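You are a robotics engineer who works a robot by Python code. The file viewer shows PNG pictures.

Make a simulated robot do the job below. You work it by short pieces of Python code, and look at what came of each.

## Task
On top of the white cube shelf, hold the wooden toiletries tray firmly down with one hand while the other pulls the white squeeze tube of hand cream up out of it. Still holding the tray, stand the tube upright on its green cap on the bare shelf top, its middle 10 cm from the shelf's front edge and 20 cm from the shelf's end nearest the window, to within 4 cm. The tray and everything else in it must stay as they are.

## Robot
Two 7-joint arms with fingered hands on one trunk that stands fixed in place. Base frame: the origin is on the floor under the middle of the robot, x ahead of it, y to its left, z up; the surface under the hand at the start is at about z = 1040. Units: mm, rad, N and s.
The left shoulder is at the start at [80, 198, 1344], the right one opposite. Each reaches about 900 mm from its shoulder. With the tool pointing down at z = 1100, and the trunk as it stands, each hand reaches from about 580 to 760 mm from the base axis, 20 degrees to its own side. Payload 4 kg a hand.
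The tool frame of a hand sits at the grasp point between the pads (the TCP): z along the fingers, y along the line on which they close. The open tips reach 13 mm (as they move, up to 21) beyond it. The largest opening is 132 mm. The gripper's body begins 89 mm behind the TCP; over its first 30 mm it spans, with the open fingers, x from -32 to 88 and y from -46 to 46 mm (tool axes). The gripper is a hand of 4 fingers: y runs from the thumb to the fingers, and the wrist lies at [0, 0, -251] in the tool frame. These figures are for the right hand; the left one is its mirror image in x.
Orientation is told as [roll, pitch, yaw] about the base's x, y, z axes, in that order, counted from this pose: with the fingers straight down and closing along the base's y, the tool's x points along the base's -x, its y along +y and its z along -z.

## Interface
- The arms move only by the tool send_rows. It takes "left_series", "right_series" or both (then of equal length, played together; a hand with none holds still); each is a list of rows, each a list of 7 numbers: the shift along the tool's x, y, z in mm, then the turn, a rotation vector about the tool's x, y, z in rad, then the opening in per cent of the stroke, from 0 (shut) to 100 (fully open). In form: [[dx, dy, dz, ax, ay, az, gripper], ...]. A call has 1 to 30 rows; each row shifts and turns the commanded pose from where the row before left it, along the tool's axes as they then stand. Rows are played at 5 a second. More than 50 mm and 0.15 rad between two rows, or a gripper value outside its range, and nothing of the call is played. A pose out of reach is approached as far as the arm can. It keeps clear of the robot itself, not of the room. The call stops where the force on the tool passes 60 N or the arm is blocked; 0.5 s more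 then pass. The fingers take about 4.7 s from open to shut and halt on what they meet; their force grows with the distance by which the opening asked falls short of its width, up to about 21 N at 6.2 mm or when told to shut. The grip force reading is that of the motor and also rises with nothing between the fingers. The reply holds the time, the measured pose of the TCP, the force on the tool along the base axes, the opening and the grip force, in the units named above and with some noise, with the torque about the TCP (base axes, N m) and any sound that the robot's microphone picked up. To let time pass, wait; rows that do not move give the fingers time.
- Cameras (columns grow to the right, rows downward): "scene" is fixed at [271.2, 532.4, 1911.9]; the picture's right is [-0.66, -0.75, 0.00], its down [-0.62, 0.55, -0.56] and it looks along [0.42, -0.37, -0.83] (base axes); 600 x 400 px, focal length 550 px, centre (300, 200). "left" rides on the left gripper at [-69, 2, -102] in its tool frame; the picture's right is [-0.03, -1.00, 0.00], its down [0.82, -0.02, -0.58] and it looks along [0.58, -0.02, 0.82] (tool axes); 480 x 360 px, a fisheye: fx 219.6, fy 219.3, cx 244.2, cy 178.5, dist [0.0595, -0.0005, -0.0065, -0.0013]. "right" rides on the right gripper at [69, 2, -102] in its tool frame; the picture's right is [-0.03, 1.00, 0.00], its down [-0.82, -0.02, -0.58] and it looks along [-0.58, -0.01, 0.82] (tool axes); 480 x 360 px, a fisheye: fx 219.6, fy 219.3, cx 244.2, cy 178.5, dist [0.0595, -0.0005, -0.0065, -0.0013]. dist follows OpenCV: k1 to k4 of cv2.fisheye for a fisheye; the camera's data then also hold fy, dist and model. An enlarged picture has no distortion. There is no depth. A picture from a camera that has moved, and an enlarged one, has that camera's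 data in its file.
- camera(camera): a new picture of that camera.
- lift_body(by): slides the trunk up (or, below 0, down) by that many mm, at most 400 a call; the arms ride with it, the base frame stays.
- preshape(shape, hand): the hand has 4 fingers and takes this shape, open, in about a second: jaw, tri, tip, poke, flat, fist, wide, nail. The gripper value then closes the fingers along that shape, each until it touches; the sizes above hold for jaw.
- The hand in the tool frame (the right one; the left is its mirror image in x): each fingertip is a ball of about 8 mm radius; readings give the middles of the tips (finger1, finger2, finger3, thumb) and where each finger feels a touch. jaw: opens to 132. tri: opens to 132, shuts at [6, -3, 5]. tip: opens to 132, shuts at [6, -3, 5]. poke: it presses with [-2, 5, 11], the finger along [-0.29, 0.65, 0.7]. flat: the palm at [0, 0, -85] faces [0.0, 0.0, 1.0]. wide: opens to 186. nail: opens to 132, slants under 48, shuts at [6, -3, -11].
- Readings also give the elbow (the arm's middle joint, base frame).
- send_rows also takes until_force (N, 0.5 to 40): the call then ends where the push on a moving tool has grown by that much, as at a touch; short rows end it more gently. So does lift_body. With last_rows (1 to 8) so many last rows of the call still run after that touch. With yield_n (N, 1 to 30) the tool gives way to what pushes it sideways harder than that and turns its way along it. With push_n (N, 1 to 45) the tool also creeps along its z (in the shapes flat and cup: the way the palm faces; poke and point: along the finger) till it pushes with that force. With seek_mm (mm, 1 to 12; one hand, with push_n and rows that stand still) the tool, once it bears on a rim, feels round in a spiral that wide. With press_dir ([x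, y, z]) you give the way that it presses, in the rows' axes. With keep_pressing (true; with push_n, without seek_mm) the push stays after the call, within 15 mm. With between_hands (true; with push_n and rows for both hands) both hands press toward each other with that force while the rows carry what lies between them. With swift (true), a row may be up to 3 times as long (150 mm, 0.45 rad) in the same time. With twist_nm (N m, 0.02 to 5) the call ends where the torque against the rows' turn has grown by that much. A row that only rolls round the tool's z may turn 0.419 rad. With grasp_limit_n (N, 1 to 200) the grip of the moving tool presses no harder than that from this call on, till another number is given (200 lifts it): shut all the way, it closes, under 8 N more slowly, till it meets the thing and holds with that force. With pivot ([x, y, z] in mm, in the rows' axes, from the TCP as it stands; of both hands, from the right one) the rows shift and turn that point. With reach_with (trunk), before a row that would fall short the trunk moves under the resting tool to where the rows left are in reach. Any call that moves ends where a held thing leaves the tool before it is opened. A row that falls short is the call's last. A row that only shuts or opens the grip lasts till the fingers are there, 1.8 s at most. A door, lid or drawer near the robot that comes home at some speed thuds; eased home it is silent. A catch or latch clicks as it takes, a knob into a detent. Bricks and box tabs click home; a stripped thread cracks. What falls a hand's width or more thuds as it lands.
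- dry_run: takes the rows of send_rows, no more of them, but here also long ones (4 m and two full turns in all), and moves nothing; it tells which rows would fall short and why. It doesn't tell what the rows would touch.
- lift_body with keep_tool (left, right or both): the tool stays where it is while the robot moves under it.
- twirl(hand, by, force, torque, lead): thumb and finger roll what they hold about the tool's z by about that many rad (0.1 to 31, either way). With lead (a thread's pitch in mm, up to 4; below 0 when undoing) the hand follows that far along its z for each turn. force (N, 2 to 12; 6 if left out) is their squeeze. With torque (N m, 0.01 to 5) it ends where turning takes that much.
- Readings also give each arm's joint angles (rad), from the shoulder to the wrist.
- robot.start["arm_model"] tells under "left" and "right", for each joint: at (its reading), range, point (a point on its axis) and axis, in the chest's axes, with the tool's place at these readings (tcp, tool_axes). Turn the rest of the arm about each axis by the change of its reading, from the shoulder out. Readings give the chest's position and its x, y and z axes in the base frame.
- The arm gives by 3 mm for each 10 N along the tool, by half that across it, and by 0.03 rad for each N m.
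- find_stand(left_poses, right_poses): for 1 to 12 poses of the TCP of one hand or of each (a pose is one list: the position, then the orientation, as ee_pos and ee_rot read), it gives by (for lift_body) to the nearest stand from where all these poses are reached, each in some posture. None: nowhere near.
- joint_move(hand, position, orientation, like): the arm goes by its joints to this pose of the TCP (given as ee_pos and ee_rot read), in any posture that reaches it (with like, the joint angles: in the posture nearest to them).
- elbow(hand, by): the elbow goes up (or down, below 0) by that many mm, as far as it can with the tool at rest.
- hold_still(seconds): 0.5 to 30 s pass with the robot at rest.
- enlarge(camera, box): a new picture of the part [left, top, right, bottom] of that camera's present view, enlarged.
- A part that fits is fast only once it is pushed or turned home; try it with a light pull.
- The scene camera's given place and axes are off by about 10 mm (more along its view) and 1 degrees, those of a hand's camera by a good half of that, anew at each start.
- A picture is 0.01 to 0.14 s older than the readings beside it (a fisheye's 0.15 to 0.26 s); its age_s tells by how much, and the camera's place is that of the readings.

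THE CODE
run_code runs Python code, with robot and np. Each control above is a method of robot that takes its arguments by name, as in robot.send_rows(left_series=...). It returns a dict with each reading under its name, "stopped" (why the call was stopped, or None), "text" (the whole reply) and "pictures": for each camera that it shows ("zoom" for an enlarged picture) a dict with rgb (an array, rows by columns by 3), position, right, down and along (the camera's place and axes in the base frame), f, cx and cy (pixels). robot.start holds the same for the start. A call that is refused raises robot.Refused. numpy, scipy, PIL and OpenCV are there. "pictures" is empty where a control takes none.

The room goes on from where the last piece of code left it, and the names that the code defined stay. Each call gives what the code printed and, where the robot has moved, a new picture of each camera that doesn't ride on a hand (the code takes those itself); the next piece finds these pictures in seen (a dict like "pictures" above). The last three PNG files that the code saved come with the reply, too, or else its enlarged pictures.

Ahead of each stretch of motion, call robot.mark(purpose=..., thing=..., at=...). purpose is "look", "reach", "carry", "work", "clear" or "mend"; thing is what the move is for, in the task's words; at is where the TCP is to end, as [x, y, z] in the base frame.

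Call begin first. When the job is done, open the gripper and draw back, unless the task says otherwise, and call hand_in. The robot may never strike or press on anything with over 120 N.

Request:
begin()

```text
The code runs in /workdir/runs/start0.
t: 0.0
left_ee_pos: [683.3, 197.6, 1233.8]
left_ee_rot: [0.0, 0.001, 0.001]
left_wrist_force: [-0.1, -0.6, -0.3]
left_moment: [-0.01, 0.01, 0.01]
left_width: 132.1
left_finger_force: 0.2
left_shape: jaw
left_fingertips: [[-18.5, 74.1, 4.5], [17.4, 74.0, 4.8], [17.4, -73.9, 4.3], [-17.4, -72.7, 4.4]]
left_joint angles: [0.0, 1.293, 0.668, 0.035, 2.039, 2.648, -2.674]
left_elbow: [383.8, 200.3, 1395.0]
right_ee_pos: [658.6, -53.2, 1235.6]
right_ee_rot: [0.0, 0.002, -0.001]
right_wrist_force: [-0.1, -0.1, -0.4]
right_moment: [-0.03, 0.0, 0.01]
right_width: 131.9
right_finger_force: 0.1
right_shape: jaw
right_fingertips: [[18.2, 73.7, 5.3], [-18.4, 74.3, 5.1], [-17.7, -74.9, 4.6], [18.5, -73.4, 5.0]]
right_joint angles: [-0.246, 1.223, 0.684, 0.157, 1.84, 2.868, 0.515]
right_elbow: [374.8, -122.9, 1376.9]
trunk travel left (down, up): [-754.0, 86.0]
chest position: [5.0, 0.8, 1343.7]
chest axes: [[1.0, 0.0, -0.0041], [0.0, 1.0, -0.0005], [0.0041, 0.0005, 1.0]]
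at 0 s; pictures: scene
```

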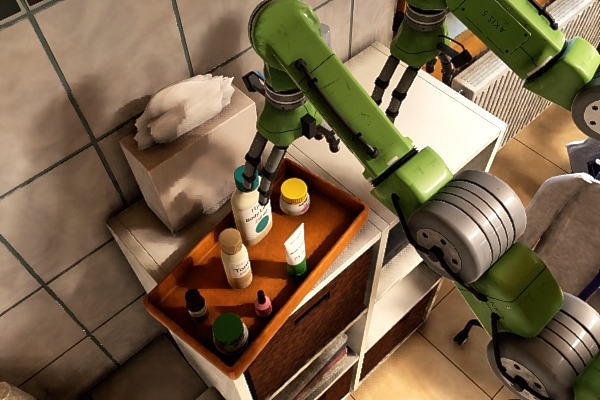

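```python
from PIL import Image
import json
print({k:v for k,v in robot.start.items() if k not in('pictures','text')})
P0={}
for c in ['scene','left','right']:
    r=robot.camera(camera=c); P0[c]=r['pictures'][c]
    print(c,{k:v for k,v in P0[c].items() if k!='rgb'})
    Image.fromarray(P0[c]['rgb']).resize((P0[c]['rgb'].shape[1]*2,P0[c]['rgb'].shape[0]*2),Image.LANCZOS).save(c+'.png')
```

```text
{'stopped': None, 't': 0.0, 'left_ee_pos': [683.3, 197.6, 1233.8], 'left_ee_rot': [0.0, 0.001, 0.001], 'left_wrist_force': [-0.1, -0.6, -0.3], 'left_moment': [-0.01, 0.01, 0.01], 'left_width': 132.1, 'left_finger_force': 0.2, 'left_shape': 'jaw', 'left_fingertips': [[-18.5, 74.1, 4.5], [17.4, 74.0, 4.8], [17.4, -73.9, 4.3], [-17.4, -72.7, 4.4]], 'left_joint angles': [0.0, 1.293, 0.668, 0.035, 2.039, 2.648, -2.674], 'left_elbow': [383.8, 200.3, 1395.0], 'right_ee_pos': [658.6, -53.2, 1235.6], 'right_ee_rot': [0.0, 0.002, -0.001], 'right_wrist_force': [-0.1, -0.1, -0.4], 'right_moment': [-0.03, 0.0, 0.01], 'right_width': 131.9, 'right_finger_force': 0.1, 'right_shape': 'jaw', 'right_fingertips': [[18.2, 73.7, 5.3], [-18.4, 74.3, 5.1], [-17.7, -74.9, 4.6], [18.5, -73.4, 5.0]], 'right_joint angles': [-0.246, 1.223, 0.684, 0.157, 1.84, 2.868, 0.515], 'right_elbow': [374.8, -122.9, 1376.9], 'trunk travel left (down, up)': [-754.0, 86.0], 'chest position': [5.0, 0.8, 1343.7], 'chest axes': [[1.0, 0.0, -0.0041], [0.0, 1.0, -0.0005], [0.0041, 0.0005, 1.0]], 'arm_model': {'left': {'at': [0.0, 1.29381, 0.66811, 0.03421, 2.03802, 2.64749, -2.67437], 'range': [[-1.8675, 1.8675], [-1.15192, 2.16421], [-0.45379, 1.65806], [0.03491, 2.56563], [-2.86234, 2.86234], [-2.86234, 2.86234], [-3.00197, 3.00197]], 'point': [[74.1, 196.8, 100.6], [74.5, 196.9, 0.5], [236.2, 196.9, -44.7], [377.4, 196.9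, 53.2], [481.1, 196.8, 61.1], [669.8, 196.8, 147.5], [670.3, 196.8, 77.5]], 'axis': [[-0.0041, -0.0005, 1.0], [0.0, -1.0, -0.0005], [0.0, -1.0, -0.0005], [0.0, -1.0, -0.0005], [-0.9092, 0.0002, -0.4164], [-0.7767, 0.3898, 0.4948], [-0.0071, -0.0003, 1.0]], 'slides': [False, False, False, False, False, False, False], 'tcp': [671.5, 196.9, -103.8], 'tool_axes': [[-1.0, -0.0001, -0.0071], [-0.0001, 1.0, 0.0003], [0.0071, 0.0003, -1.0]]}, 'right': {'at': [-0.24574, 1.22295, 0.68469, 0.15708, 1.83958, 2.86705, 0.51487], 'range': [[-1.8675, 1.8675], [-1.15192, 2.16421], [-0.45379, 1.65806], [0.03491, 2.56563], [-2.86234, 2.86234], [-2.86234, 2.86234], [-3.00197, 3.00197]], 'point': [[74.1, -198.2, 100.4], [74.5, -198.2, 0.4], [227.9, -159.8, -56.2], [369.7, -124.1, 33.9], [469.6, -99.1, 48.9], [646.4, -54.7, 148.0], [646.9, -54.7, 78.0]], 'axis': [[0.0041, 0.0005, -1.0], [0.2432, -0.97, 0.0005], [0.2432, -0.97, 0.0005], [0.2432, -0.97, 0.0005], [0.8521, 0.2139, 0.4777], [0.7572, 0.4267, -0.4946], [0.0071, 0.0006, -1.0]], 'slides': [False, False, False, False, False, False, False], 'tcp': [648.2, -54.6, -103.3], 'tool_axes': [[-1.0, 0.0, -0.0071], [0.0, 1.0, 0.0006], [0.0071, 0.0006, -1.0]]}}}
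scene {'position': array([ 271.2,  532.4, 1911.9]), 'right': array([-0.6602, -0.751 ,  0.    ]), 'down': array([-0.6207,  0.5457, -0.563 ]), 'along': array([ 0.4229, -0.3717, -0.8264]), 'f': 549.5, 'cx': 300.0, 'cy': 200.0, 'age_s': 0.094}
left {'position': array([ 750.9,  200.6, 1337. ]), 'right': array([ 2.630e-02, -9.997e-01, -7.000e-04]), 'down': array([-0.8153, -0.0218,  0.5785]), 'along': array([-0.5784, -0.0146, -0.8157]), 'f': 219.6, 'cx': 244.2, 'cy': 178.5, 'fy': 219.3, 'dist': array([ 0.0595, -0.0005, -0.0065, -0.0013]), 'model': 'fisheye', 'age_s': 0.161}
right {'position': array([ 587.9,  -51.5, 1336.7]), 'right': array([2.370e-02, 9.997e-01, 7.000e-04]), 'down': array([ 0.8161, -0.0197,  0.5775]), 'along': array([ 0.5774, -0.0132, -0.8163]), 'f': 219.6, 'cx': 244.2, 'cy': 178.5, 'fy': 219.3, 'dist': array([ 0.0595, -0.0005, -0.0065, -0.0013]), 'model': 'fisheye', 'age_s': 0.226}
at 0 s; pictures: scene.png, left.png, right.png
```

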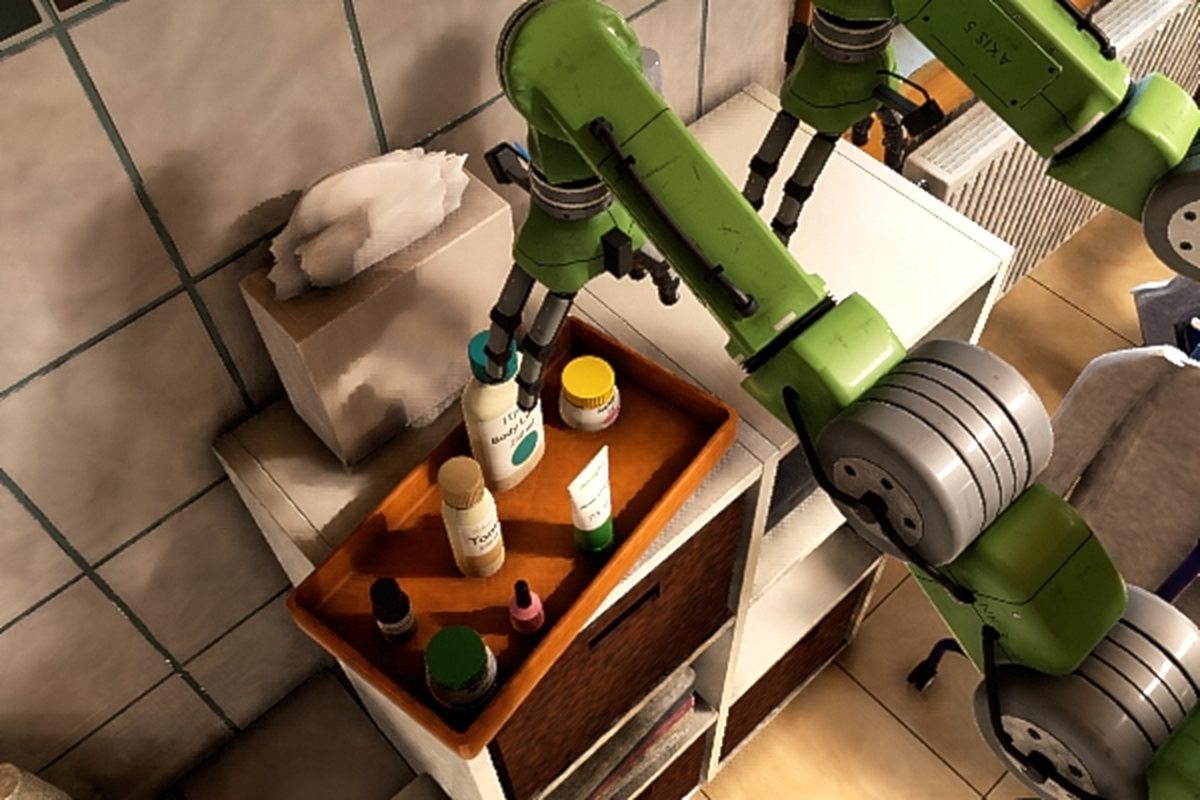

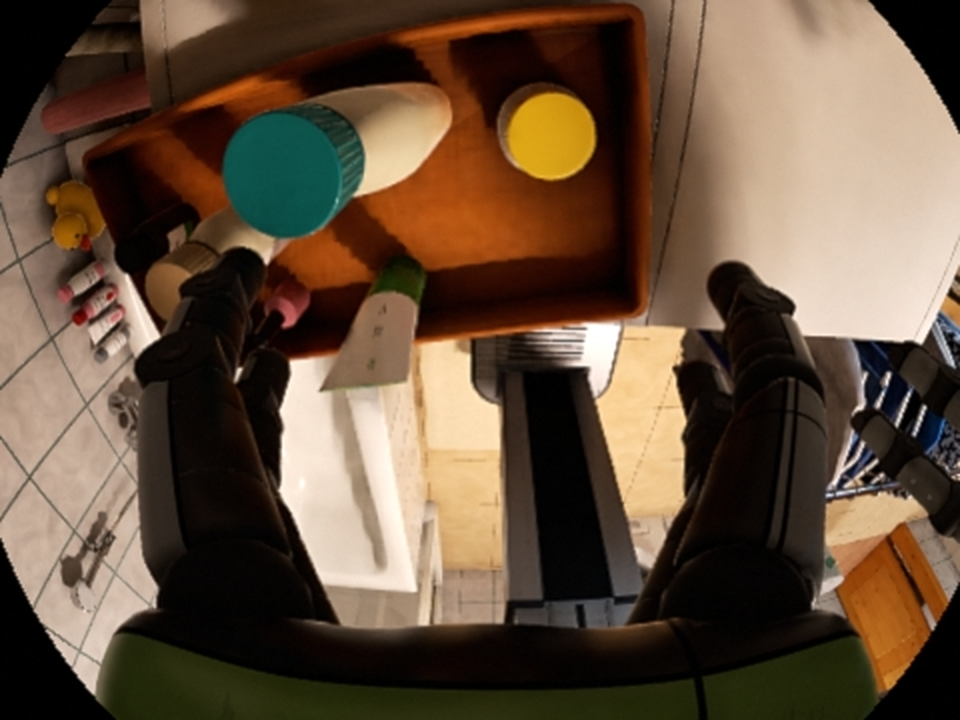

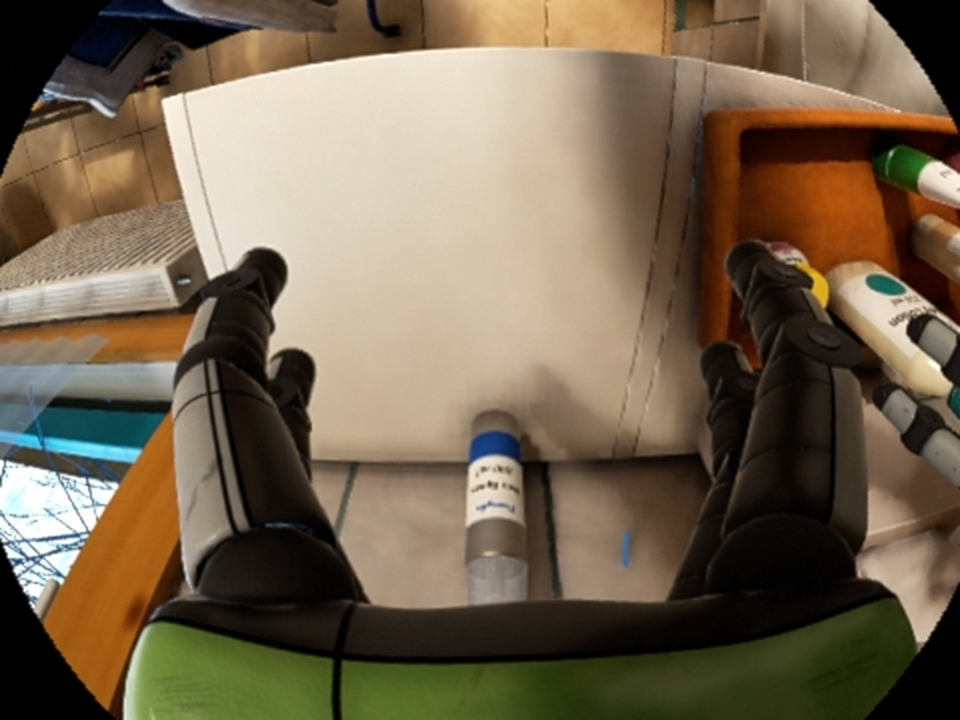

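```python
import cv2
from scipy.spatial.transform import Rotation as Rot
def ray(p,u,v):
    if p.get('model')=='fisheye':
        K=np.array([[p['f'],0,p['cx']],[0,p['fy'],p['cy']],[0,0,1]])
        x,y=cv2.fisheye.undistortPoints(np.array([[[u,v]]],float),K,np.array(p['dist'],float))[0,0]
    else:
        x=(u-p['cx'])/p['f'];y=(v-p['cy'])/p.get('fy',p['f'])
    d=x*np.array(p['right'])+y*np.array(p['down'])+np.array(p['along'])
    return np.array(p['position'],float),d/np.linalg.norm(d)
def onz(p,u,v,z):
    o,d=ray(p,u,v);return o+d*(z-o[2])/d[2]
def tri(*rs):
    A=np.zeros((3,3));b=np.zeros(3)
    for o,d in rs:
        M=np.eye(3)-np.outer(d,d);A+=M;b+=M@o
    X=np.linalg.solve(A,b)
    return X.round(1),[round(float(np.linalg.norm(np.cross(X-o,d))),1) for o,d in rs]
def proj(p,X):
    q=np.array(X,float)-p['position'];c=np.array([q@p['right'],q@p['down'],q@p['along']])
    if p.get('model')=='fisheye':
        r=np.hypot(c[0],c[1]);th=np.arctan2(r,c[2]);k=p['dist']
        td=th*(1+k[0]*th**2+k[1]*th**4+k[2]*th**6+k[3]*th**8)
        return np.array([p['cx']+p['f']*td*c[0]/r,p['cy']+p['fy']*td*c[1]/r])
    return np.array([p['cx']+p['f']*c[0]/c[2],p['cy']+p['f']*c[1]/c[2]])
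Z={}
def zoom(name,cam,box):
    r=robot.enlarge(camera=cam,box=box);p=r['pictures']['zoom'];Z[name]=p
    Image.fromarray(p['rgb']).save(name+'.png');print(name,p['rgb'].shape,{k:v for k,v in p.items() if k!='rgb'});return p
zoom('s1','scene',[130,140,400,390])
zoom('s2','scene',[255,210,345,290])
zoom('l1','left',[130,100,250,220]);
```

```text
s1 (400, 600, 3) {'position': array([ 271.2,  532.4, 1911.9]), 'right': array([-0.6602, -0.751 ,  0.    ]), 'down': array([-0.6207,  0.5457, -0.563 ]), 'along': array([ 0.4229, -0.3717, -0.8264]), 'f': 879.2, 'cx': 356.0, 'cy': 96.0, 'age_s': 0.094}
s2 (400, 600, 3) {'position': array([ 271.2,  532.4, 1911.9]), 'right': array([-0.6602, -0.751 ,  0.    ]), 'down': array([-0.6207,  0.5457, -0.563 ]), 'along': array([ 0.4229, -0.3717, -0.8264]), 'f': 2747.5, 'cx': 300.0, 'cy': -50.0, 'age_s': 0.094}
l1 (480, 480, 3) {'position': array([ 750.9,  200.6, 1337. ]), 'right': array([ 2.630e-02, -9.997e-01, -7.000e-04]), 'down': array([-0.8153, -0.0218,  0.5785]), 'along': array([-0.5784, -0.0146, -0.8157]), 'f': 783.2, 'cx': 458.2, 'cy': 316.7, 'age_s': 0.161}
at 0 s; pictures: s1.png, s2.png, l1.png
```

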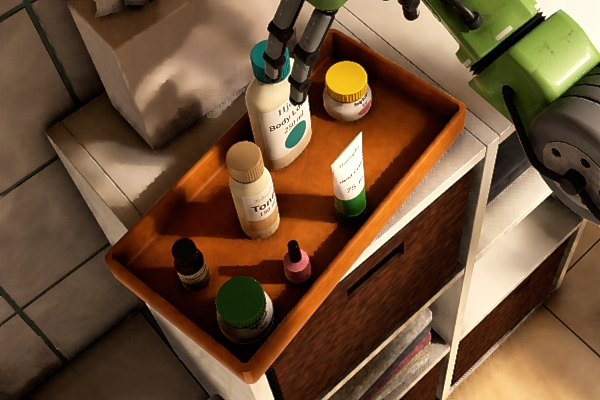

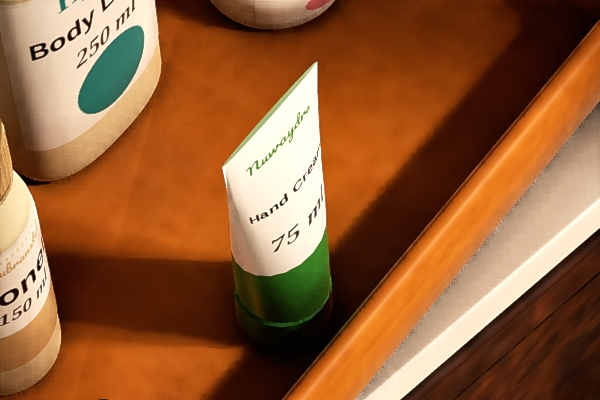

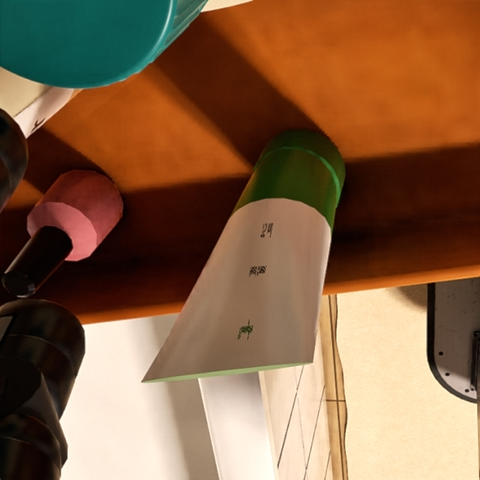

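```python
S,L,R=P0['scene'],P0['left'],P0['right']
print('crimp -y',tri(ray(Z['s2'],317,62),ray(Z['l1'],313,362)))
print('crimp +y',tri(ray(Z['s2'],223,166),ray(Z['l1'],141,382)))
print('shelf FR',tri(ray(S,506.5,125),ray(R,81.5,49.5)))
print('tray FR',tri(ray(Z['s1'],465,108),ray(L,322.5,157.5),ray(R,353,56)))
print('tray FR LR',tri(ray(L,322.5,157.5),ray(R,353,56)))
print('tray BR',tri(ray(Z['s1'],331,30),ray(L,320,4)))
print('tray BL',tri(ray(Z['s1'],106,258),ray(L,42,77.5)))
print('yellow',tri(ray(Z['s1'],346,77),ray(L,275.5,68)))
print('teal',tri(ray(Z['s1'],270,54),ray(L,141,87)))
for n,(u,v) in dict(FR=(506.5,125),BR=(376.5,41.5),BL=(107,222.5),Fm=(382,230),Fm2=(390,227)).items(): print(n,onz(S,u,v,1040).round())
for (u,v) in [(163,99),(300,64),(480,48),(676,57),(708,61),(890,105),(205,270),(320,461),(620,458)]: print('R',u,v,onz(R,u/2,v/2,1040).round())
for (u,v) in [(648,325),(720,329),(920,342)]: print('L',u,v,onz(L,u/2,v/2,1040).round())
zoom('r1','right',[320,20,480,180]);zoom('l2','left',[230,0,400,180]);zoom('s3','scene',[270,140,420,260]);
```

```text
crimp -y (array([ 615.6,  230.6, 1173.6]), [6.3, 6.3])
crimp +y (array([ 607.5,  277.5, 1174.2]), [6.8, 6.8])
shelf FR (array([ 564.4, -273.1, 1069. ]), [10.4, 10.4])
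tray FR (array([ 601.9,   78.8, 1073.6]), [5.8, 5.9, 3.1])
tray FR LR (array([ 599.3,   81.5, 1065.3]), [0.0, 0.0])
tray BR (array([ 800.1,  113. , 1064.1]), [3.7, 3.7])
tray BL (array([ 728.1,  484.3, 1074.2]), [9.7, 9.7])
yellow (array([ 720. ,  161. , 1092.3]), [6.2, 6.2])
teal (array([ 724.4,  254. , 1217.9]), [5.2, 5.2])
FR [ 573. -315. 1040.]
BR [ 941. -300. 1040.]
BL [ 917.  445. 1040.]
Fm [ 567.   71. 1040.]
Fm2 [ 561.   55. 1040.]
R 163 99 [ 566. -283. 1040.]
R 300 64 [ 565. -171. 1040.]
R 480 48 [ 567.  -56. 1040.]
R 676 57 [ 566.   69. 1040.]
R 708 61 [ 566.   92. 1040.]
R 890 105 [ 564.  263. 1040.]
R 205 270 [ 705. -286. 1040.]
R 320 461 [ 929. -239. 1040.]
R 620 458 [ 930.   77. 1040.]
L 648 325 [ 576.   66. 1040.]
L 720 329 [ 575.   -2. 1040.]
L 920 342 [ 574. -285. 1040.]
r1 (480, 480, 3) {'position': array([ 587.9,  -51.5, 1336.7]), 'right': array([2.370e-02, 9.997e-01, 7.000e-04]), 'down': array([ 0.8161, -0.0197,  0.5775]), 'along': array([ 0.5774, -0.0132, -0.8163]), 'f': 222.8, 'cx': 2.1, 'cy': 477.5, 'age_s': 0.226}
l2 (480, 480, 3) {'position': array([ 750.9,  200.6, 1337. ]), 'right': array([ 2.630e-02, -9.997e-01, -7.000e-04]), 'down': array([-0.8153, -0.0218,  0.5785]), 'along': array([-0.5784, -0.0146, -0.8157]), 'f': 383.8, 'cx': 47.2, 'cy': 476.8, 'age_s': 0.161}
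s3 (400, 600, 3) {'position': array([ 271.2,  532.4, 1911.9]), 'right': array([-0.6602, -0.751 ,  0.    ]), 'down': array([-0.6207,  0.5457, -0.563 ]), 'along': array([ 0.4229, -0.3717, -0.8264]), 'f': 1831.7, 'cx': 150.0, 'cy': 200.0, 'age_s': 0.094}
at 0 s; pictures: r1.png, l2.png, s3.png
```

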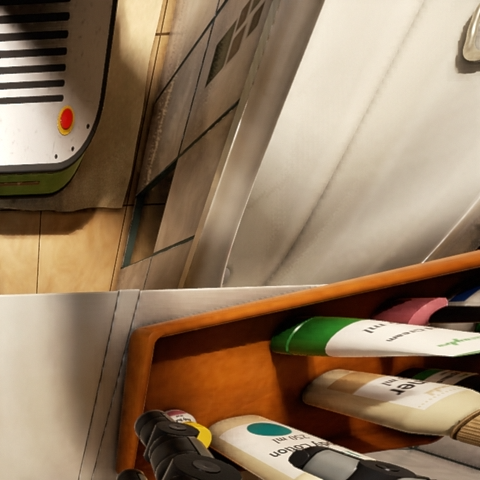

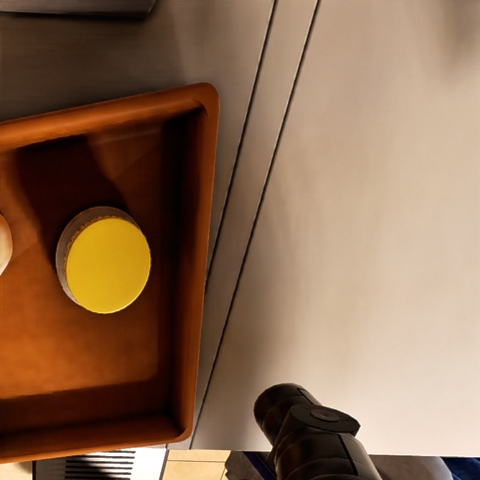

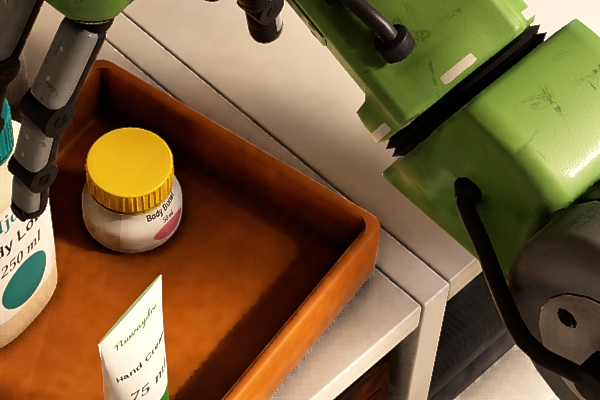

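```python
zoom('s4','scene',[135,270,285,390]);zoom('s5','scene',[215,150,305,220]);zoom('l3','left',[30,40,170,180]);
for X in [(701.8,271.7,1229.3),(665.9,271.6,1229),(665.9,123.7,1229.5),(700.7,124.9,1229.4)]:
    print(X,proj(Z['s5'],X).round(),proj(Z['s3'],X).round(),(2*proj(L,X)).round(),(2*proj(R,X)).round())
for X in [(640.4,20.5,1230.3),(677,21.1,1230.5),(676.3,-128.1,1231),(640.1,-126.6,1230.6)]:
    print(X,(2*proj(S,X)).round(),(2*proj(L,X)).round(),(2*proj(R,X)).round())
```

```text
s4 (400, 600, 3) {'position': array([ 271.2,  532.4, 1911.9]), 'right': array([-0.6602, -0.751 ,  0.    ]), 'down': array([-0.6207,  0.5457, -0.563 ]), 'along': array([ 0.4229, -0.3717, -0.8264]), 'f': 1831.7, 'cx': 600.0, 'cy': -233.3, 'age_s': 0.094}
s5 (400, 600, 3) {'position': array([ 271.2,  532.4, 1911.9]), 'right': array([-0.6602, -0.751 ,  0.    ]), 'down': array([-0.6207,  0.5457, -0.563 ]), 'along': array([ 0.4229, -0.3717, -0.8264]), 'f': 3140.0, 'cx': 528.6, 'cy': 285.7, 'age_s': 0.094}
l3 (480, 480, 3) {'position': array([ 750.9,  200.6, 1337. ]), 'right': array([ 2.630e-02, -9.997e-01, -7.000e-04]), 'down': array([-0.8153, -0.0218,  0.5785]), 'along': array([-0.5784, -0.0146, -0.8157]), 'f': 369.8, 'cx': 608.8, 'cy': 435.3, 'age_s': 0.161}
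(701.8, 271.7, 1229.3) [199. 192.] [-42. 145.] [240. 275.] [1018.  397.]
(665.9, 271.6, 1229) [283. 275.] [  7. 194.] [269. 373.] [1044.  349.]
(665.9, 123.7, 1229.5) [693. -12.] [246.  26.] [709. 383.] [919. 353.]
(700.7, 124.9, 1229.4) [607. -81.] [196. -14.] [739. 291.] [886. 416.]
(640.4, 20.5, 1230.3) [770. 249.] [877. 428.] [738. 289.]
(677, 21.1, 1230.5) [738. 225.] [916. 363.] [710. 387.]
(676.3, -128.1, 1231) [856. 144.] [1038.  368.] [269. 394.]
(640.1, -126.6, 1230.6) [887. 166.] [1008.  415.] [239. 299.]
at 0 s; pictures: s4.png, s5.png, l3.png
```

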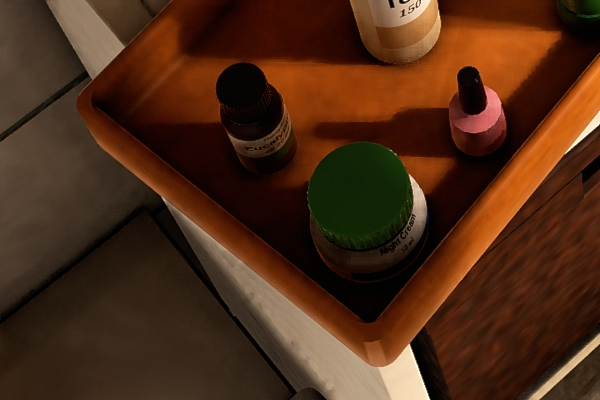

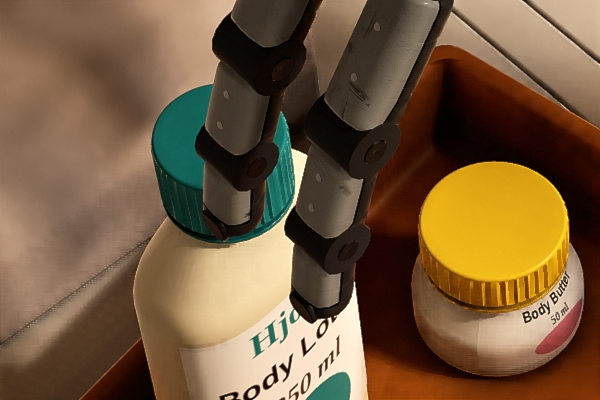

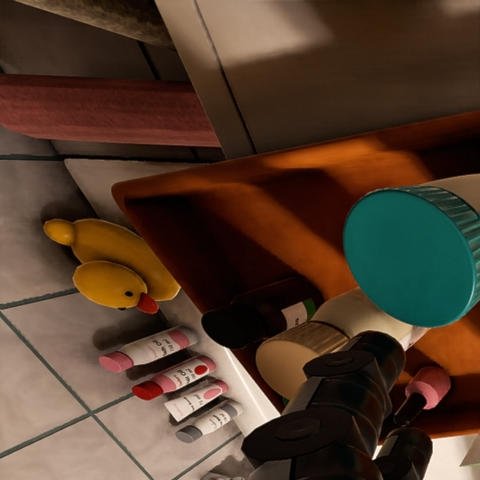

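```python
from scipy.optimize import least_squares
def corr(p,c):
    q=dict(p);Rm=Rot.from_rotvec(c[3:]).as_matrix()
    q['position']=np.array(p['position'])+c[:3]
    for k in('right','down','along'):q[k]=Rm@np.array(p[k])
    return q
V={'S':(0,S),'L':(1,L),'R':(2,R)}
for k,p in Z.items():V[k]=({'s':0,'l':1,'r':2}[k[0]],p)
known=[((701.3,271.6,1229),[('s5',230,213),('L',120.5,136)]),((665.3,271.6,1229),[('s5',315,297),('L',134,186)]),
((665.3,123.6,1229),[('L',350,190.5)]),((701.3,123.6,1229),[('L',366,143),('s3',264,27)]),
((640.6,20.8,1230.6),[('R',375,131.5)]),((676.6,20.8,1230.6),[('R',362,183)]),((676.6,-127.2,1230.6),[('R',145.5,185)]),((640.6,-127.2,1230.6),[('R',130.5,136)])]
known[3]=((701.3,123.6,1229),[('L',366,143)]);known[2]=((665.3,123.6,1229),[('L',350,190.5),('s3',264,28)])
unk={'crR':[('s2',317,62),('l1',313,362)],'crL':[('s2',223,166),('l1',141,382)],
'shFR':[('S',507,124.5),('R',81.5,49.5)],
'seam1':[('s3',420,305),('r1',139,290),('l2',166,448)],'seam2':[('s3',449,283),('r1',120,290),('l2',190,449)],
'trFR':[('s3',372,220),('l2',186,436),('r1',143,335)],'trBR':[('s3',102,64),('l2',211,90)],'trBL':[('s4',83,101),('l3',116,188)],
'yel':[('s3',129,162),('l2',108,266)],'teal':[('s5',218,138),('l3',408,258)],'dark':[('s4',242,84),('l3',224,328)],'toner':[('s1',244,155),('l3',292,369)],'pink':[('s4',468,75),('l1',20,283)]}
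names=list(unk)
X0=np.array([tri(*[ray(V[v][1],a,b) for v,a,b in unk[n]])[0] for n in names])
def res(x):
    C=x[:18].reshape(3,6);X=x[18:].reshape(-1,3);r=[]
    for i,(sp,sr) in enumerate([(10,.017),(5,.009),(5,.009)]):r+=list(C[i,:3]/sp)+list(C[i,3:]/sr)
    def add(Xp,obs,k):
        for v,a,b in obs:
            i,p=V[v];o,d=ray(corr(p,C[i]),a,b);e=np.array(Xp)-o
            r.extend(np.cross(e/np.linalg.norm(e),d)/([.0015,.004,.004][i]*k[i]))
    for Xp,obs in known:add(Xp,obs,[1.3,2.5,2.5])
    for n,Xp in zip(names,X):add(Xp,unk[n],[1,1,1])
    g=lambda n:X[names.index(n)]
    r+=[(g('shFR')[2]-g('seam1')[2])/1,(g('seam2')[2]-g('seam1')[2])/1,(g('trFR')[2]-g('trBR')[2])/2,(g('trFR')[2]-g('trBL')[2])/2,(g('crR')[2]-g('crL')[2])/1]
    return np.array(r)
sol=least_squares(res,np.r_[np.zeros(18),X0.ravel()],x_scale='jac',loss='soft_l1')
C=sol.x[:18].reshape(3,6);print(C.round(4),sol.cost)
PT={n:X for n,X in zip(names,sol.x[18:].reshape(-1,3))}
for n in names:print(n,PT[n].round(1))
W={k:corr(p,C[i]) for k,(i,p) in V.items()}
zs=PT['seam1'][2];zr=PT['trFR'][2]
print('trFL',onz(W['s4'],373,338,zr).round())
for n,(v,a,b) in dict(BL=('S',107,222.5),BR=('S',376.5,41.5),leftedge=('l3',225,158),leftedge2=('l3',155,0),FRr=('R',102.5,135),front=('R',445,52.5),tissueFL=('s1',156,149)).items():print(n,onz(W[v],a,b,zs).round())
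print('green jar lid',onz(W['s4'],360,188,PT['yel'][2]).round())
print('tube base',tri(ray(W['s2'],284,312),ray(W['l1'],302,165),ray(W['r1'],285,343)))
```

```text
[[ 2.1473e+00 -3.3241e+00  3.7054e+00  2.2100e-02 -1.5100e-02 -1.7000e-02]
 [ 1.2370e-01 -1.9934e+00  1.6005e+00 -1.4000e-03  2.4000e-03  3.1000e-03]
 [ 4.7846e+00 -5.5625e+00  6.3617e+00 -3.4000e-03 -4.6000e-03 -2.6000e-03]] 12.890392700560554
crR [ 620.6  232.8 1177.9]
crL [ 612.6  279.3 1177.9]
shFR [ 571.  -295.8 1039.8]
seam1 [ 572.8   85.6 1039.8]
seam2 [ 572.1   64.3 1040. ]
trFR [ 610.    85.8 1078.8]
trBR [ 797.7  120.4 1078.5]
trBL [ 734.8  485.4 1079. ]
yel [ 723.7  164.  1097.6]
teal [ 728.9  256.2 1221.3]
dark [ 667.8  427.3 1120.2]
toner [ 675.1  336.9 1187.4]
pink [ 600.8  344.3 1113.7]
trFL [ 545.  452. 1079.]
BL [ 940.  448. 1040.]
BR [ 939. -291. 1040.]
leftedge [ 751.  447. 1040.]
leftedge2 [ 819.  445. 1040.]
FRr [ 714. -299. 1040.]
front [ 571.  262. 1040.]
tissueFL [ 832.  367. 1040.]
green jar lid [ 598.  415. 1098.]
tube base (array([ 618.2,  257.9, 1049.4]), [4.8, 1.5, 5.7])
at 0 s; pictures: none, as the robot has not moved
```

```python
def onplane(p,u,v,n,X):
    o,d=ray(p,u,v);n=np.array(n,float);return o+d*((np.array(X)-o)@n)/(d@n)
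for uv in [(375,152),(346,250)]: print(onplane(W['s5'],*uv,[1,0,0],[654,0,0])-[683.3,197.6,1233.8])
print(onplane(W['s5'],315,297,[1,0,0],[665.3,0,0])-[683.3,197.6,1233.8])
def zc(name,cam,box):
    r=robot.enlarge(camera=cam,box=box);p=r['pictures']['zoom'];Z[name]=p
    im=Image.fromarray(p['rgb']);im=im.point(lambda a:int(255*(a/255)**0.6));im.resize((im.width*2,im.height*2),Image.LANCZOS).save(name+'.png')
    W[name]=corr(p,C[['scene','left','right'].index(cam)]);return p
zc('s6','scene',[220,90,370,210]);zc('s7','scene',[215,280,315,380]);zc('s8','scene',[135,220,255,330]);
```

```text
[-29.3         59.31115427  55.13253497]
[-29.3         71.78115966  24.71066657]
[-18.          75.8330799   -4.93448174]
at 0 s; pictures: s6.png, s7.png, s8.png
```

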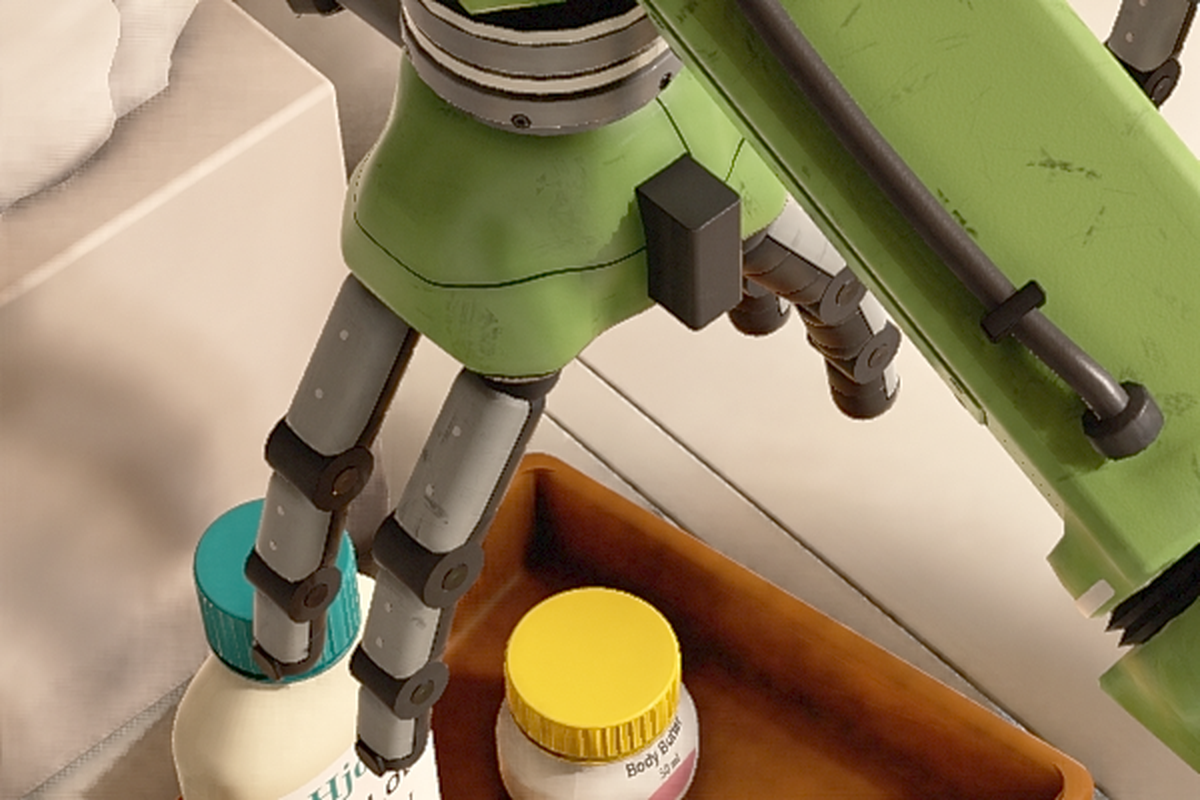

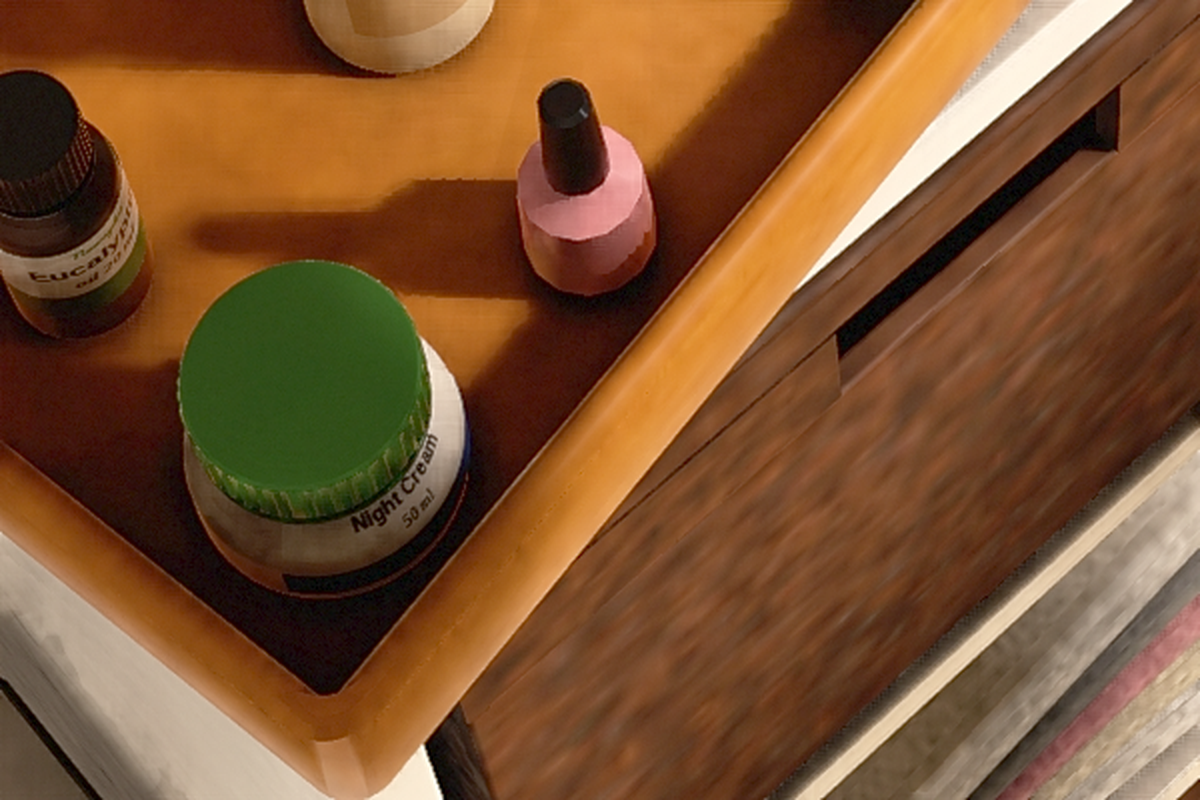

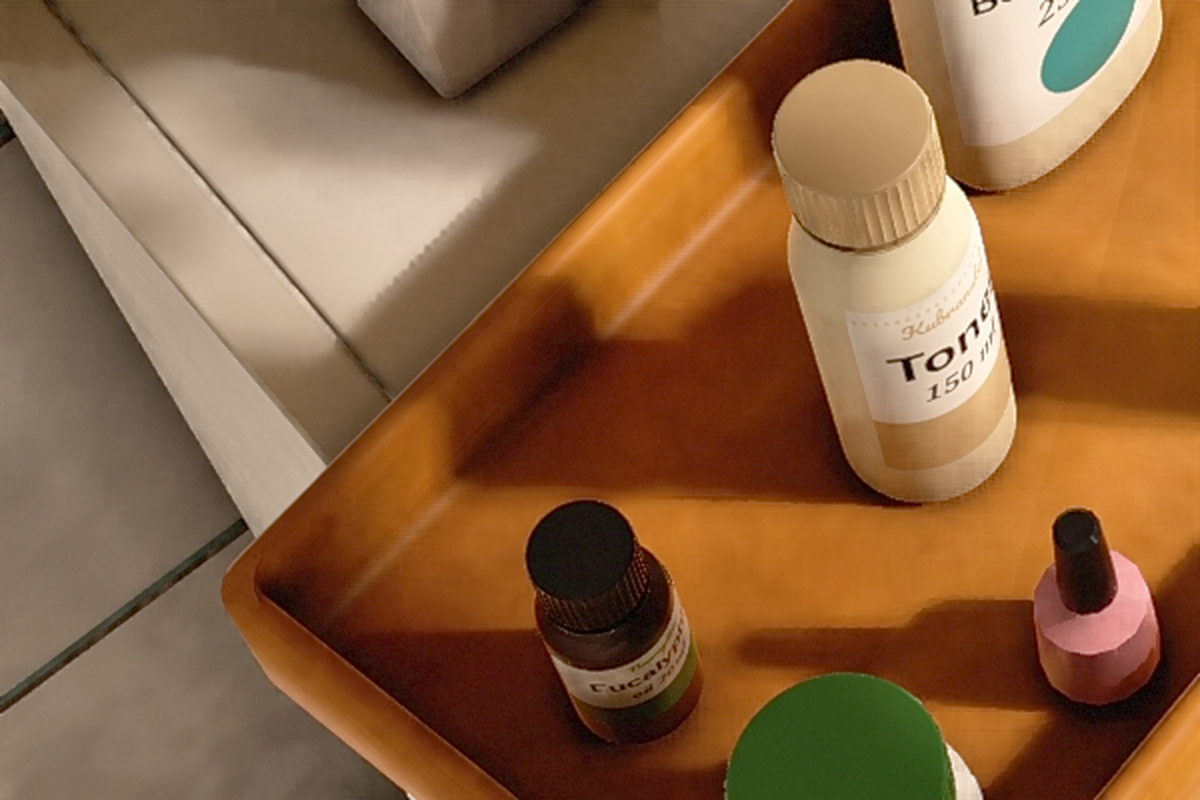

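```python
from scipy.spatial.transform import Slerp
from scipy.interpolate import CubicSpline
R0=np.diag([-1.,1,-1])
def Rof(rpy):return Rot.from_euler('xyz',rpy).as_matrix()@R0
def rpy(Rm):return Rot.from_matrix(Rm@R0.T).as_euler('xyz')
def pose(r,h):return np.array(r[h+'_ee_pos'],float),Rof(r[h+'_ee_rot'])
def rows(p,Rm,path):
    out=[]
    for q,Q,g in path:
        out.append([*map(float,Rm.T@(q-p)),*map(float,Rot.from_matrix(Rm.T@Q).as_rotvec()),float(g)]);p,Rm=q,Q
    return out
def bez(pts,t):
    pts=[np.array(a,float) for a in pts]
    while len(pts)>1:pts=[a*(1-t)+b*t for a,b in zip(pts,pts[1:])]
    return pts[0]
def mk(pts,Ra,Rb,g0,g1,n):
    sl=Slerp([0,1],Rot.from_matrix([Ra,Rb]));o=[]
    for i in range(1,n+1):
        t=i/n;s=t*t*(3-2*t);o.append((bez(pts,s),sl(s).as_matrix(),g0+(g1-g0)*min(1,t*1.08)))
    return o
def az(a):a=np.radians(a);return np.array([np.cos(a),np.sin(a),0])
up=np.array([0,0,1.])
def RR(a,th):
    th=np.radians(th);z=az(a)*np.sin(th)-up*np.cos(th);x=az(a)*np.cos(th)+up*np.sin(th);return np.c_[x,np.cross(z,x),z]
def RL(a,th):
    th=np.radians(th);z=az(a)*np.sin(th)-up*np.cos(th);x=-az(a+90);return np.c_[x,np.cross(z,x),z]
for uv in [(335,690),(600,380),(915,2)]:print('rim inner',onz(W['s7'],uv[0]/2,uv[1]/2,1077).round(1))
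for uv in [(90,322),(200,306),(470,277)]:print('rim outer L',onz(W['l1'],*uv,1078).round(1))
OB={'tube':(616.6,256,24,1178),'toner':(675,337,21,1187),'lotion':(729,256,21,1221),'lotb':(729,256,33,1195),'pinkcap':(601,344,6,1114),'pink':(601,344,14,1088),'jar':(598,415,28,1098),'dark':(668,427,15,1120),'yel':(724,164,28,1098)}
def handpts(g):
    t=g/100;o=[]
    J=[np.array(a)*(1-t)+np.array(b)*t for a,b in [((8,5+32*t*(1-t)),(74,5+32*t*(1-t))),((26,-18),(70,-25)),((34,-47),(58,-55)),((30,-100),(30,-100))]]
    for k,rad in enumerate([9,11,13]):
        for s in np.linspace(0,1,4):
            y,z=J[k]*(1-s)+J[k+1]*s
            o+=[(sx*18,sy*y,z,rad) for sx in(1,-1) for sy in(1,-1)]
    return np.array(o)
def clear(path):
    m={}
    for p,Rm,g in path:
        H=handpts(g);X=p+H[:,:3]@Rm.T
        for n,(x,y,r,zt) in OB.items():
            d=np.hypot(np.maximum(np.hypot(X[:,0]-x,X[:,1]-y)-r,0),np.maximum(X[:,2]-zt,0))-H[:,3]
            m[n]=min(m.get(n,999),round(d.min()))
    return m
st=robot.start
pl,Rl=pose(st,'left');pr,Rr=pose(st,'right')
RLp=RL(10,25);rimc=np.array([563.4,337,1075.]);pLp=rimc-RLp[:,2]*14
hovL=pLp+[-8,-1.5,35]
pathL=mk([pl,[620,215,1255],[540,325,1260],hovL],Rl,RLp,100,0,26)
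RRg=RR(96,68);pRg=np.array([616.6,256,1124])+az(96)*1.5-RRg[:,2]*7
preR=pRg-RRg[:,2]*75
pathR=mk([pr,[640,20,1235],preR-RRg[:,2]*70,preR],Rr,RRg,100,42,26)
print(hovL,preR,clear(pathL),clear(pathR),clear([(pLp,RLp,0)]),clear([(pRg,RRg,42)]),sep='\n')
d=robot.dry_run(left_series=rows(pl,Rl,pathL+[(pLp,RLp,0)]*4),right_series=rows(pr,Rr,pathR+[(pRg,RRg,42),(pRg+[0,0,80],RRg,0),(np.array([671,-96,1190]),RR(60,68),0),(np.array([671,-96,1115]),RR(60,68),0)]))
print(d['text'])
```

```text
rim inner [ 551.9  447.3 1077. ]
rim inner [ 564.6  369.8 1077. ]
rim inner [ 582.8  267.8 1077. ]
rim outer L [ 558.3  344.  1078. ]
rim outer L [ 567.6  297.6 1078. ]
rim outer L [ 584.7  188.9 1078. ]
[ 549.57323163  334.47258353 1122.68830902]
[ 624.39040979  181.879202   1154.71774066]
{'tube': 22, 'toner': 54, 'lotion': 4, 'lotb': 23, 'pinkcap': 32, 'pink': 38, 'jar': 43, 'dark': 106, 'yel': 122}
{'tube': 33, 'toner': 104, 'lotion': 58, 'lotb': 46, 'pinkcap': 142, 'pink': 145, 'jar': 194, 'dark': 204, 'yel': 43}
{'tube': 41, 'toner': 68, 'lotion': 134, 'lotb': 122, 'pinkcap': 16, 'pink': 15, 'jar': 30, 'dark': 95, 'yel': 177}
{'tube': 3, 'toner': 38, 'lotion': 36, 'lotb': 24, 'pinkcap': 70, 'pink': 73, 'jar': 120, 'dark': 132, 'yel': 38}
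left hand would fall short: row 14, 15, 16, 17 (row 14: joint 3, 6 at its end (1 is at the shoulder); short by 8.0 mm and 0.052 rad; another posture of the arm reaches the last pose; with reach_with the robot looks for a place from which the rows are in reach)
right hand would fall short: row 15, 16, 17, 18, 19, 20, 21, 22, 23, 24, 25, 26, 27, 28, 29, 30 (row 15: joint 5 at its end (1 is at the shoulder); short by 7.0 mm and 0.052 rad; another posture of the arm reaches the last pose; with reach_with the robot looks for a place from which the rows are in reach)
left fingertips at the last pose, as now bent (base frame): [[487.0, 342.0, 1053.0], [493.0, 307.0, 1053.0], [625.0, 330.0, 1116.0], [619.0, 365.0, 1116.0]]
right fingertips at the last pose, as now bent (base frame): [[738.0, -124.0, 1131.0], [731.0, -136.0, 1097.0], [603.0, -62.0, 1097.0], [610.0, -50.0, 1130.0]]
at 0 s; pictures: scene
```

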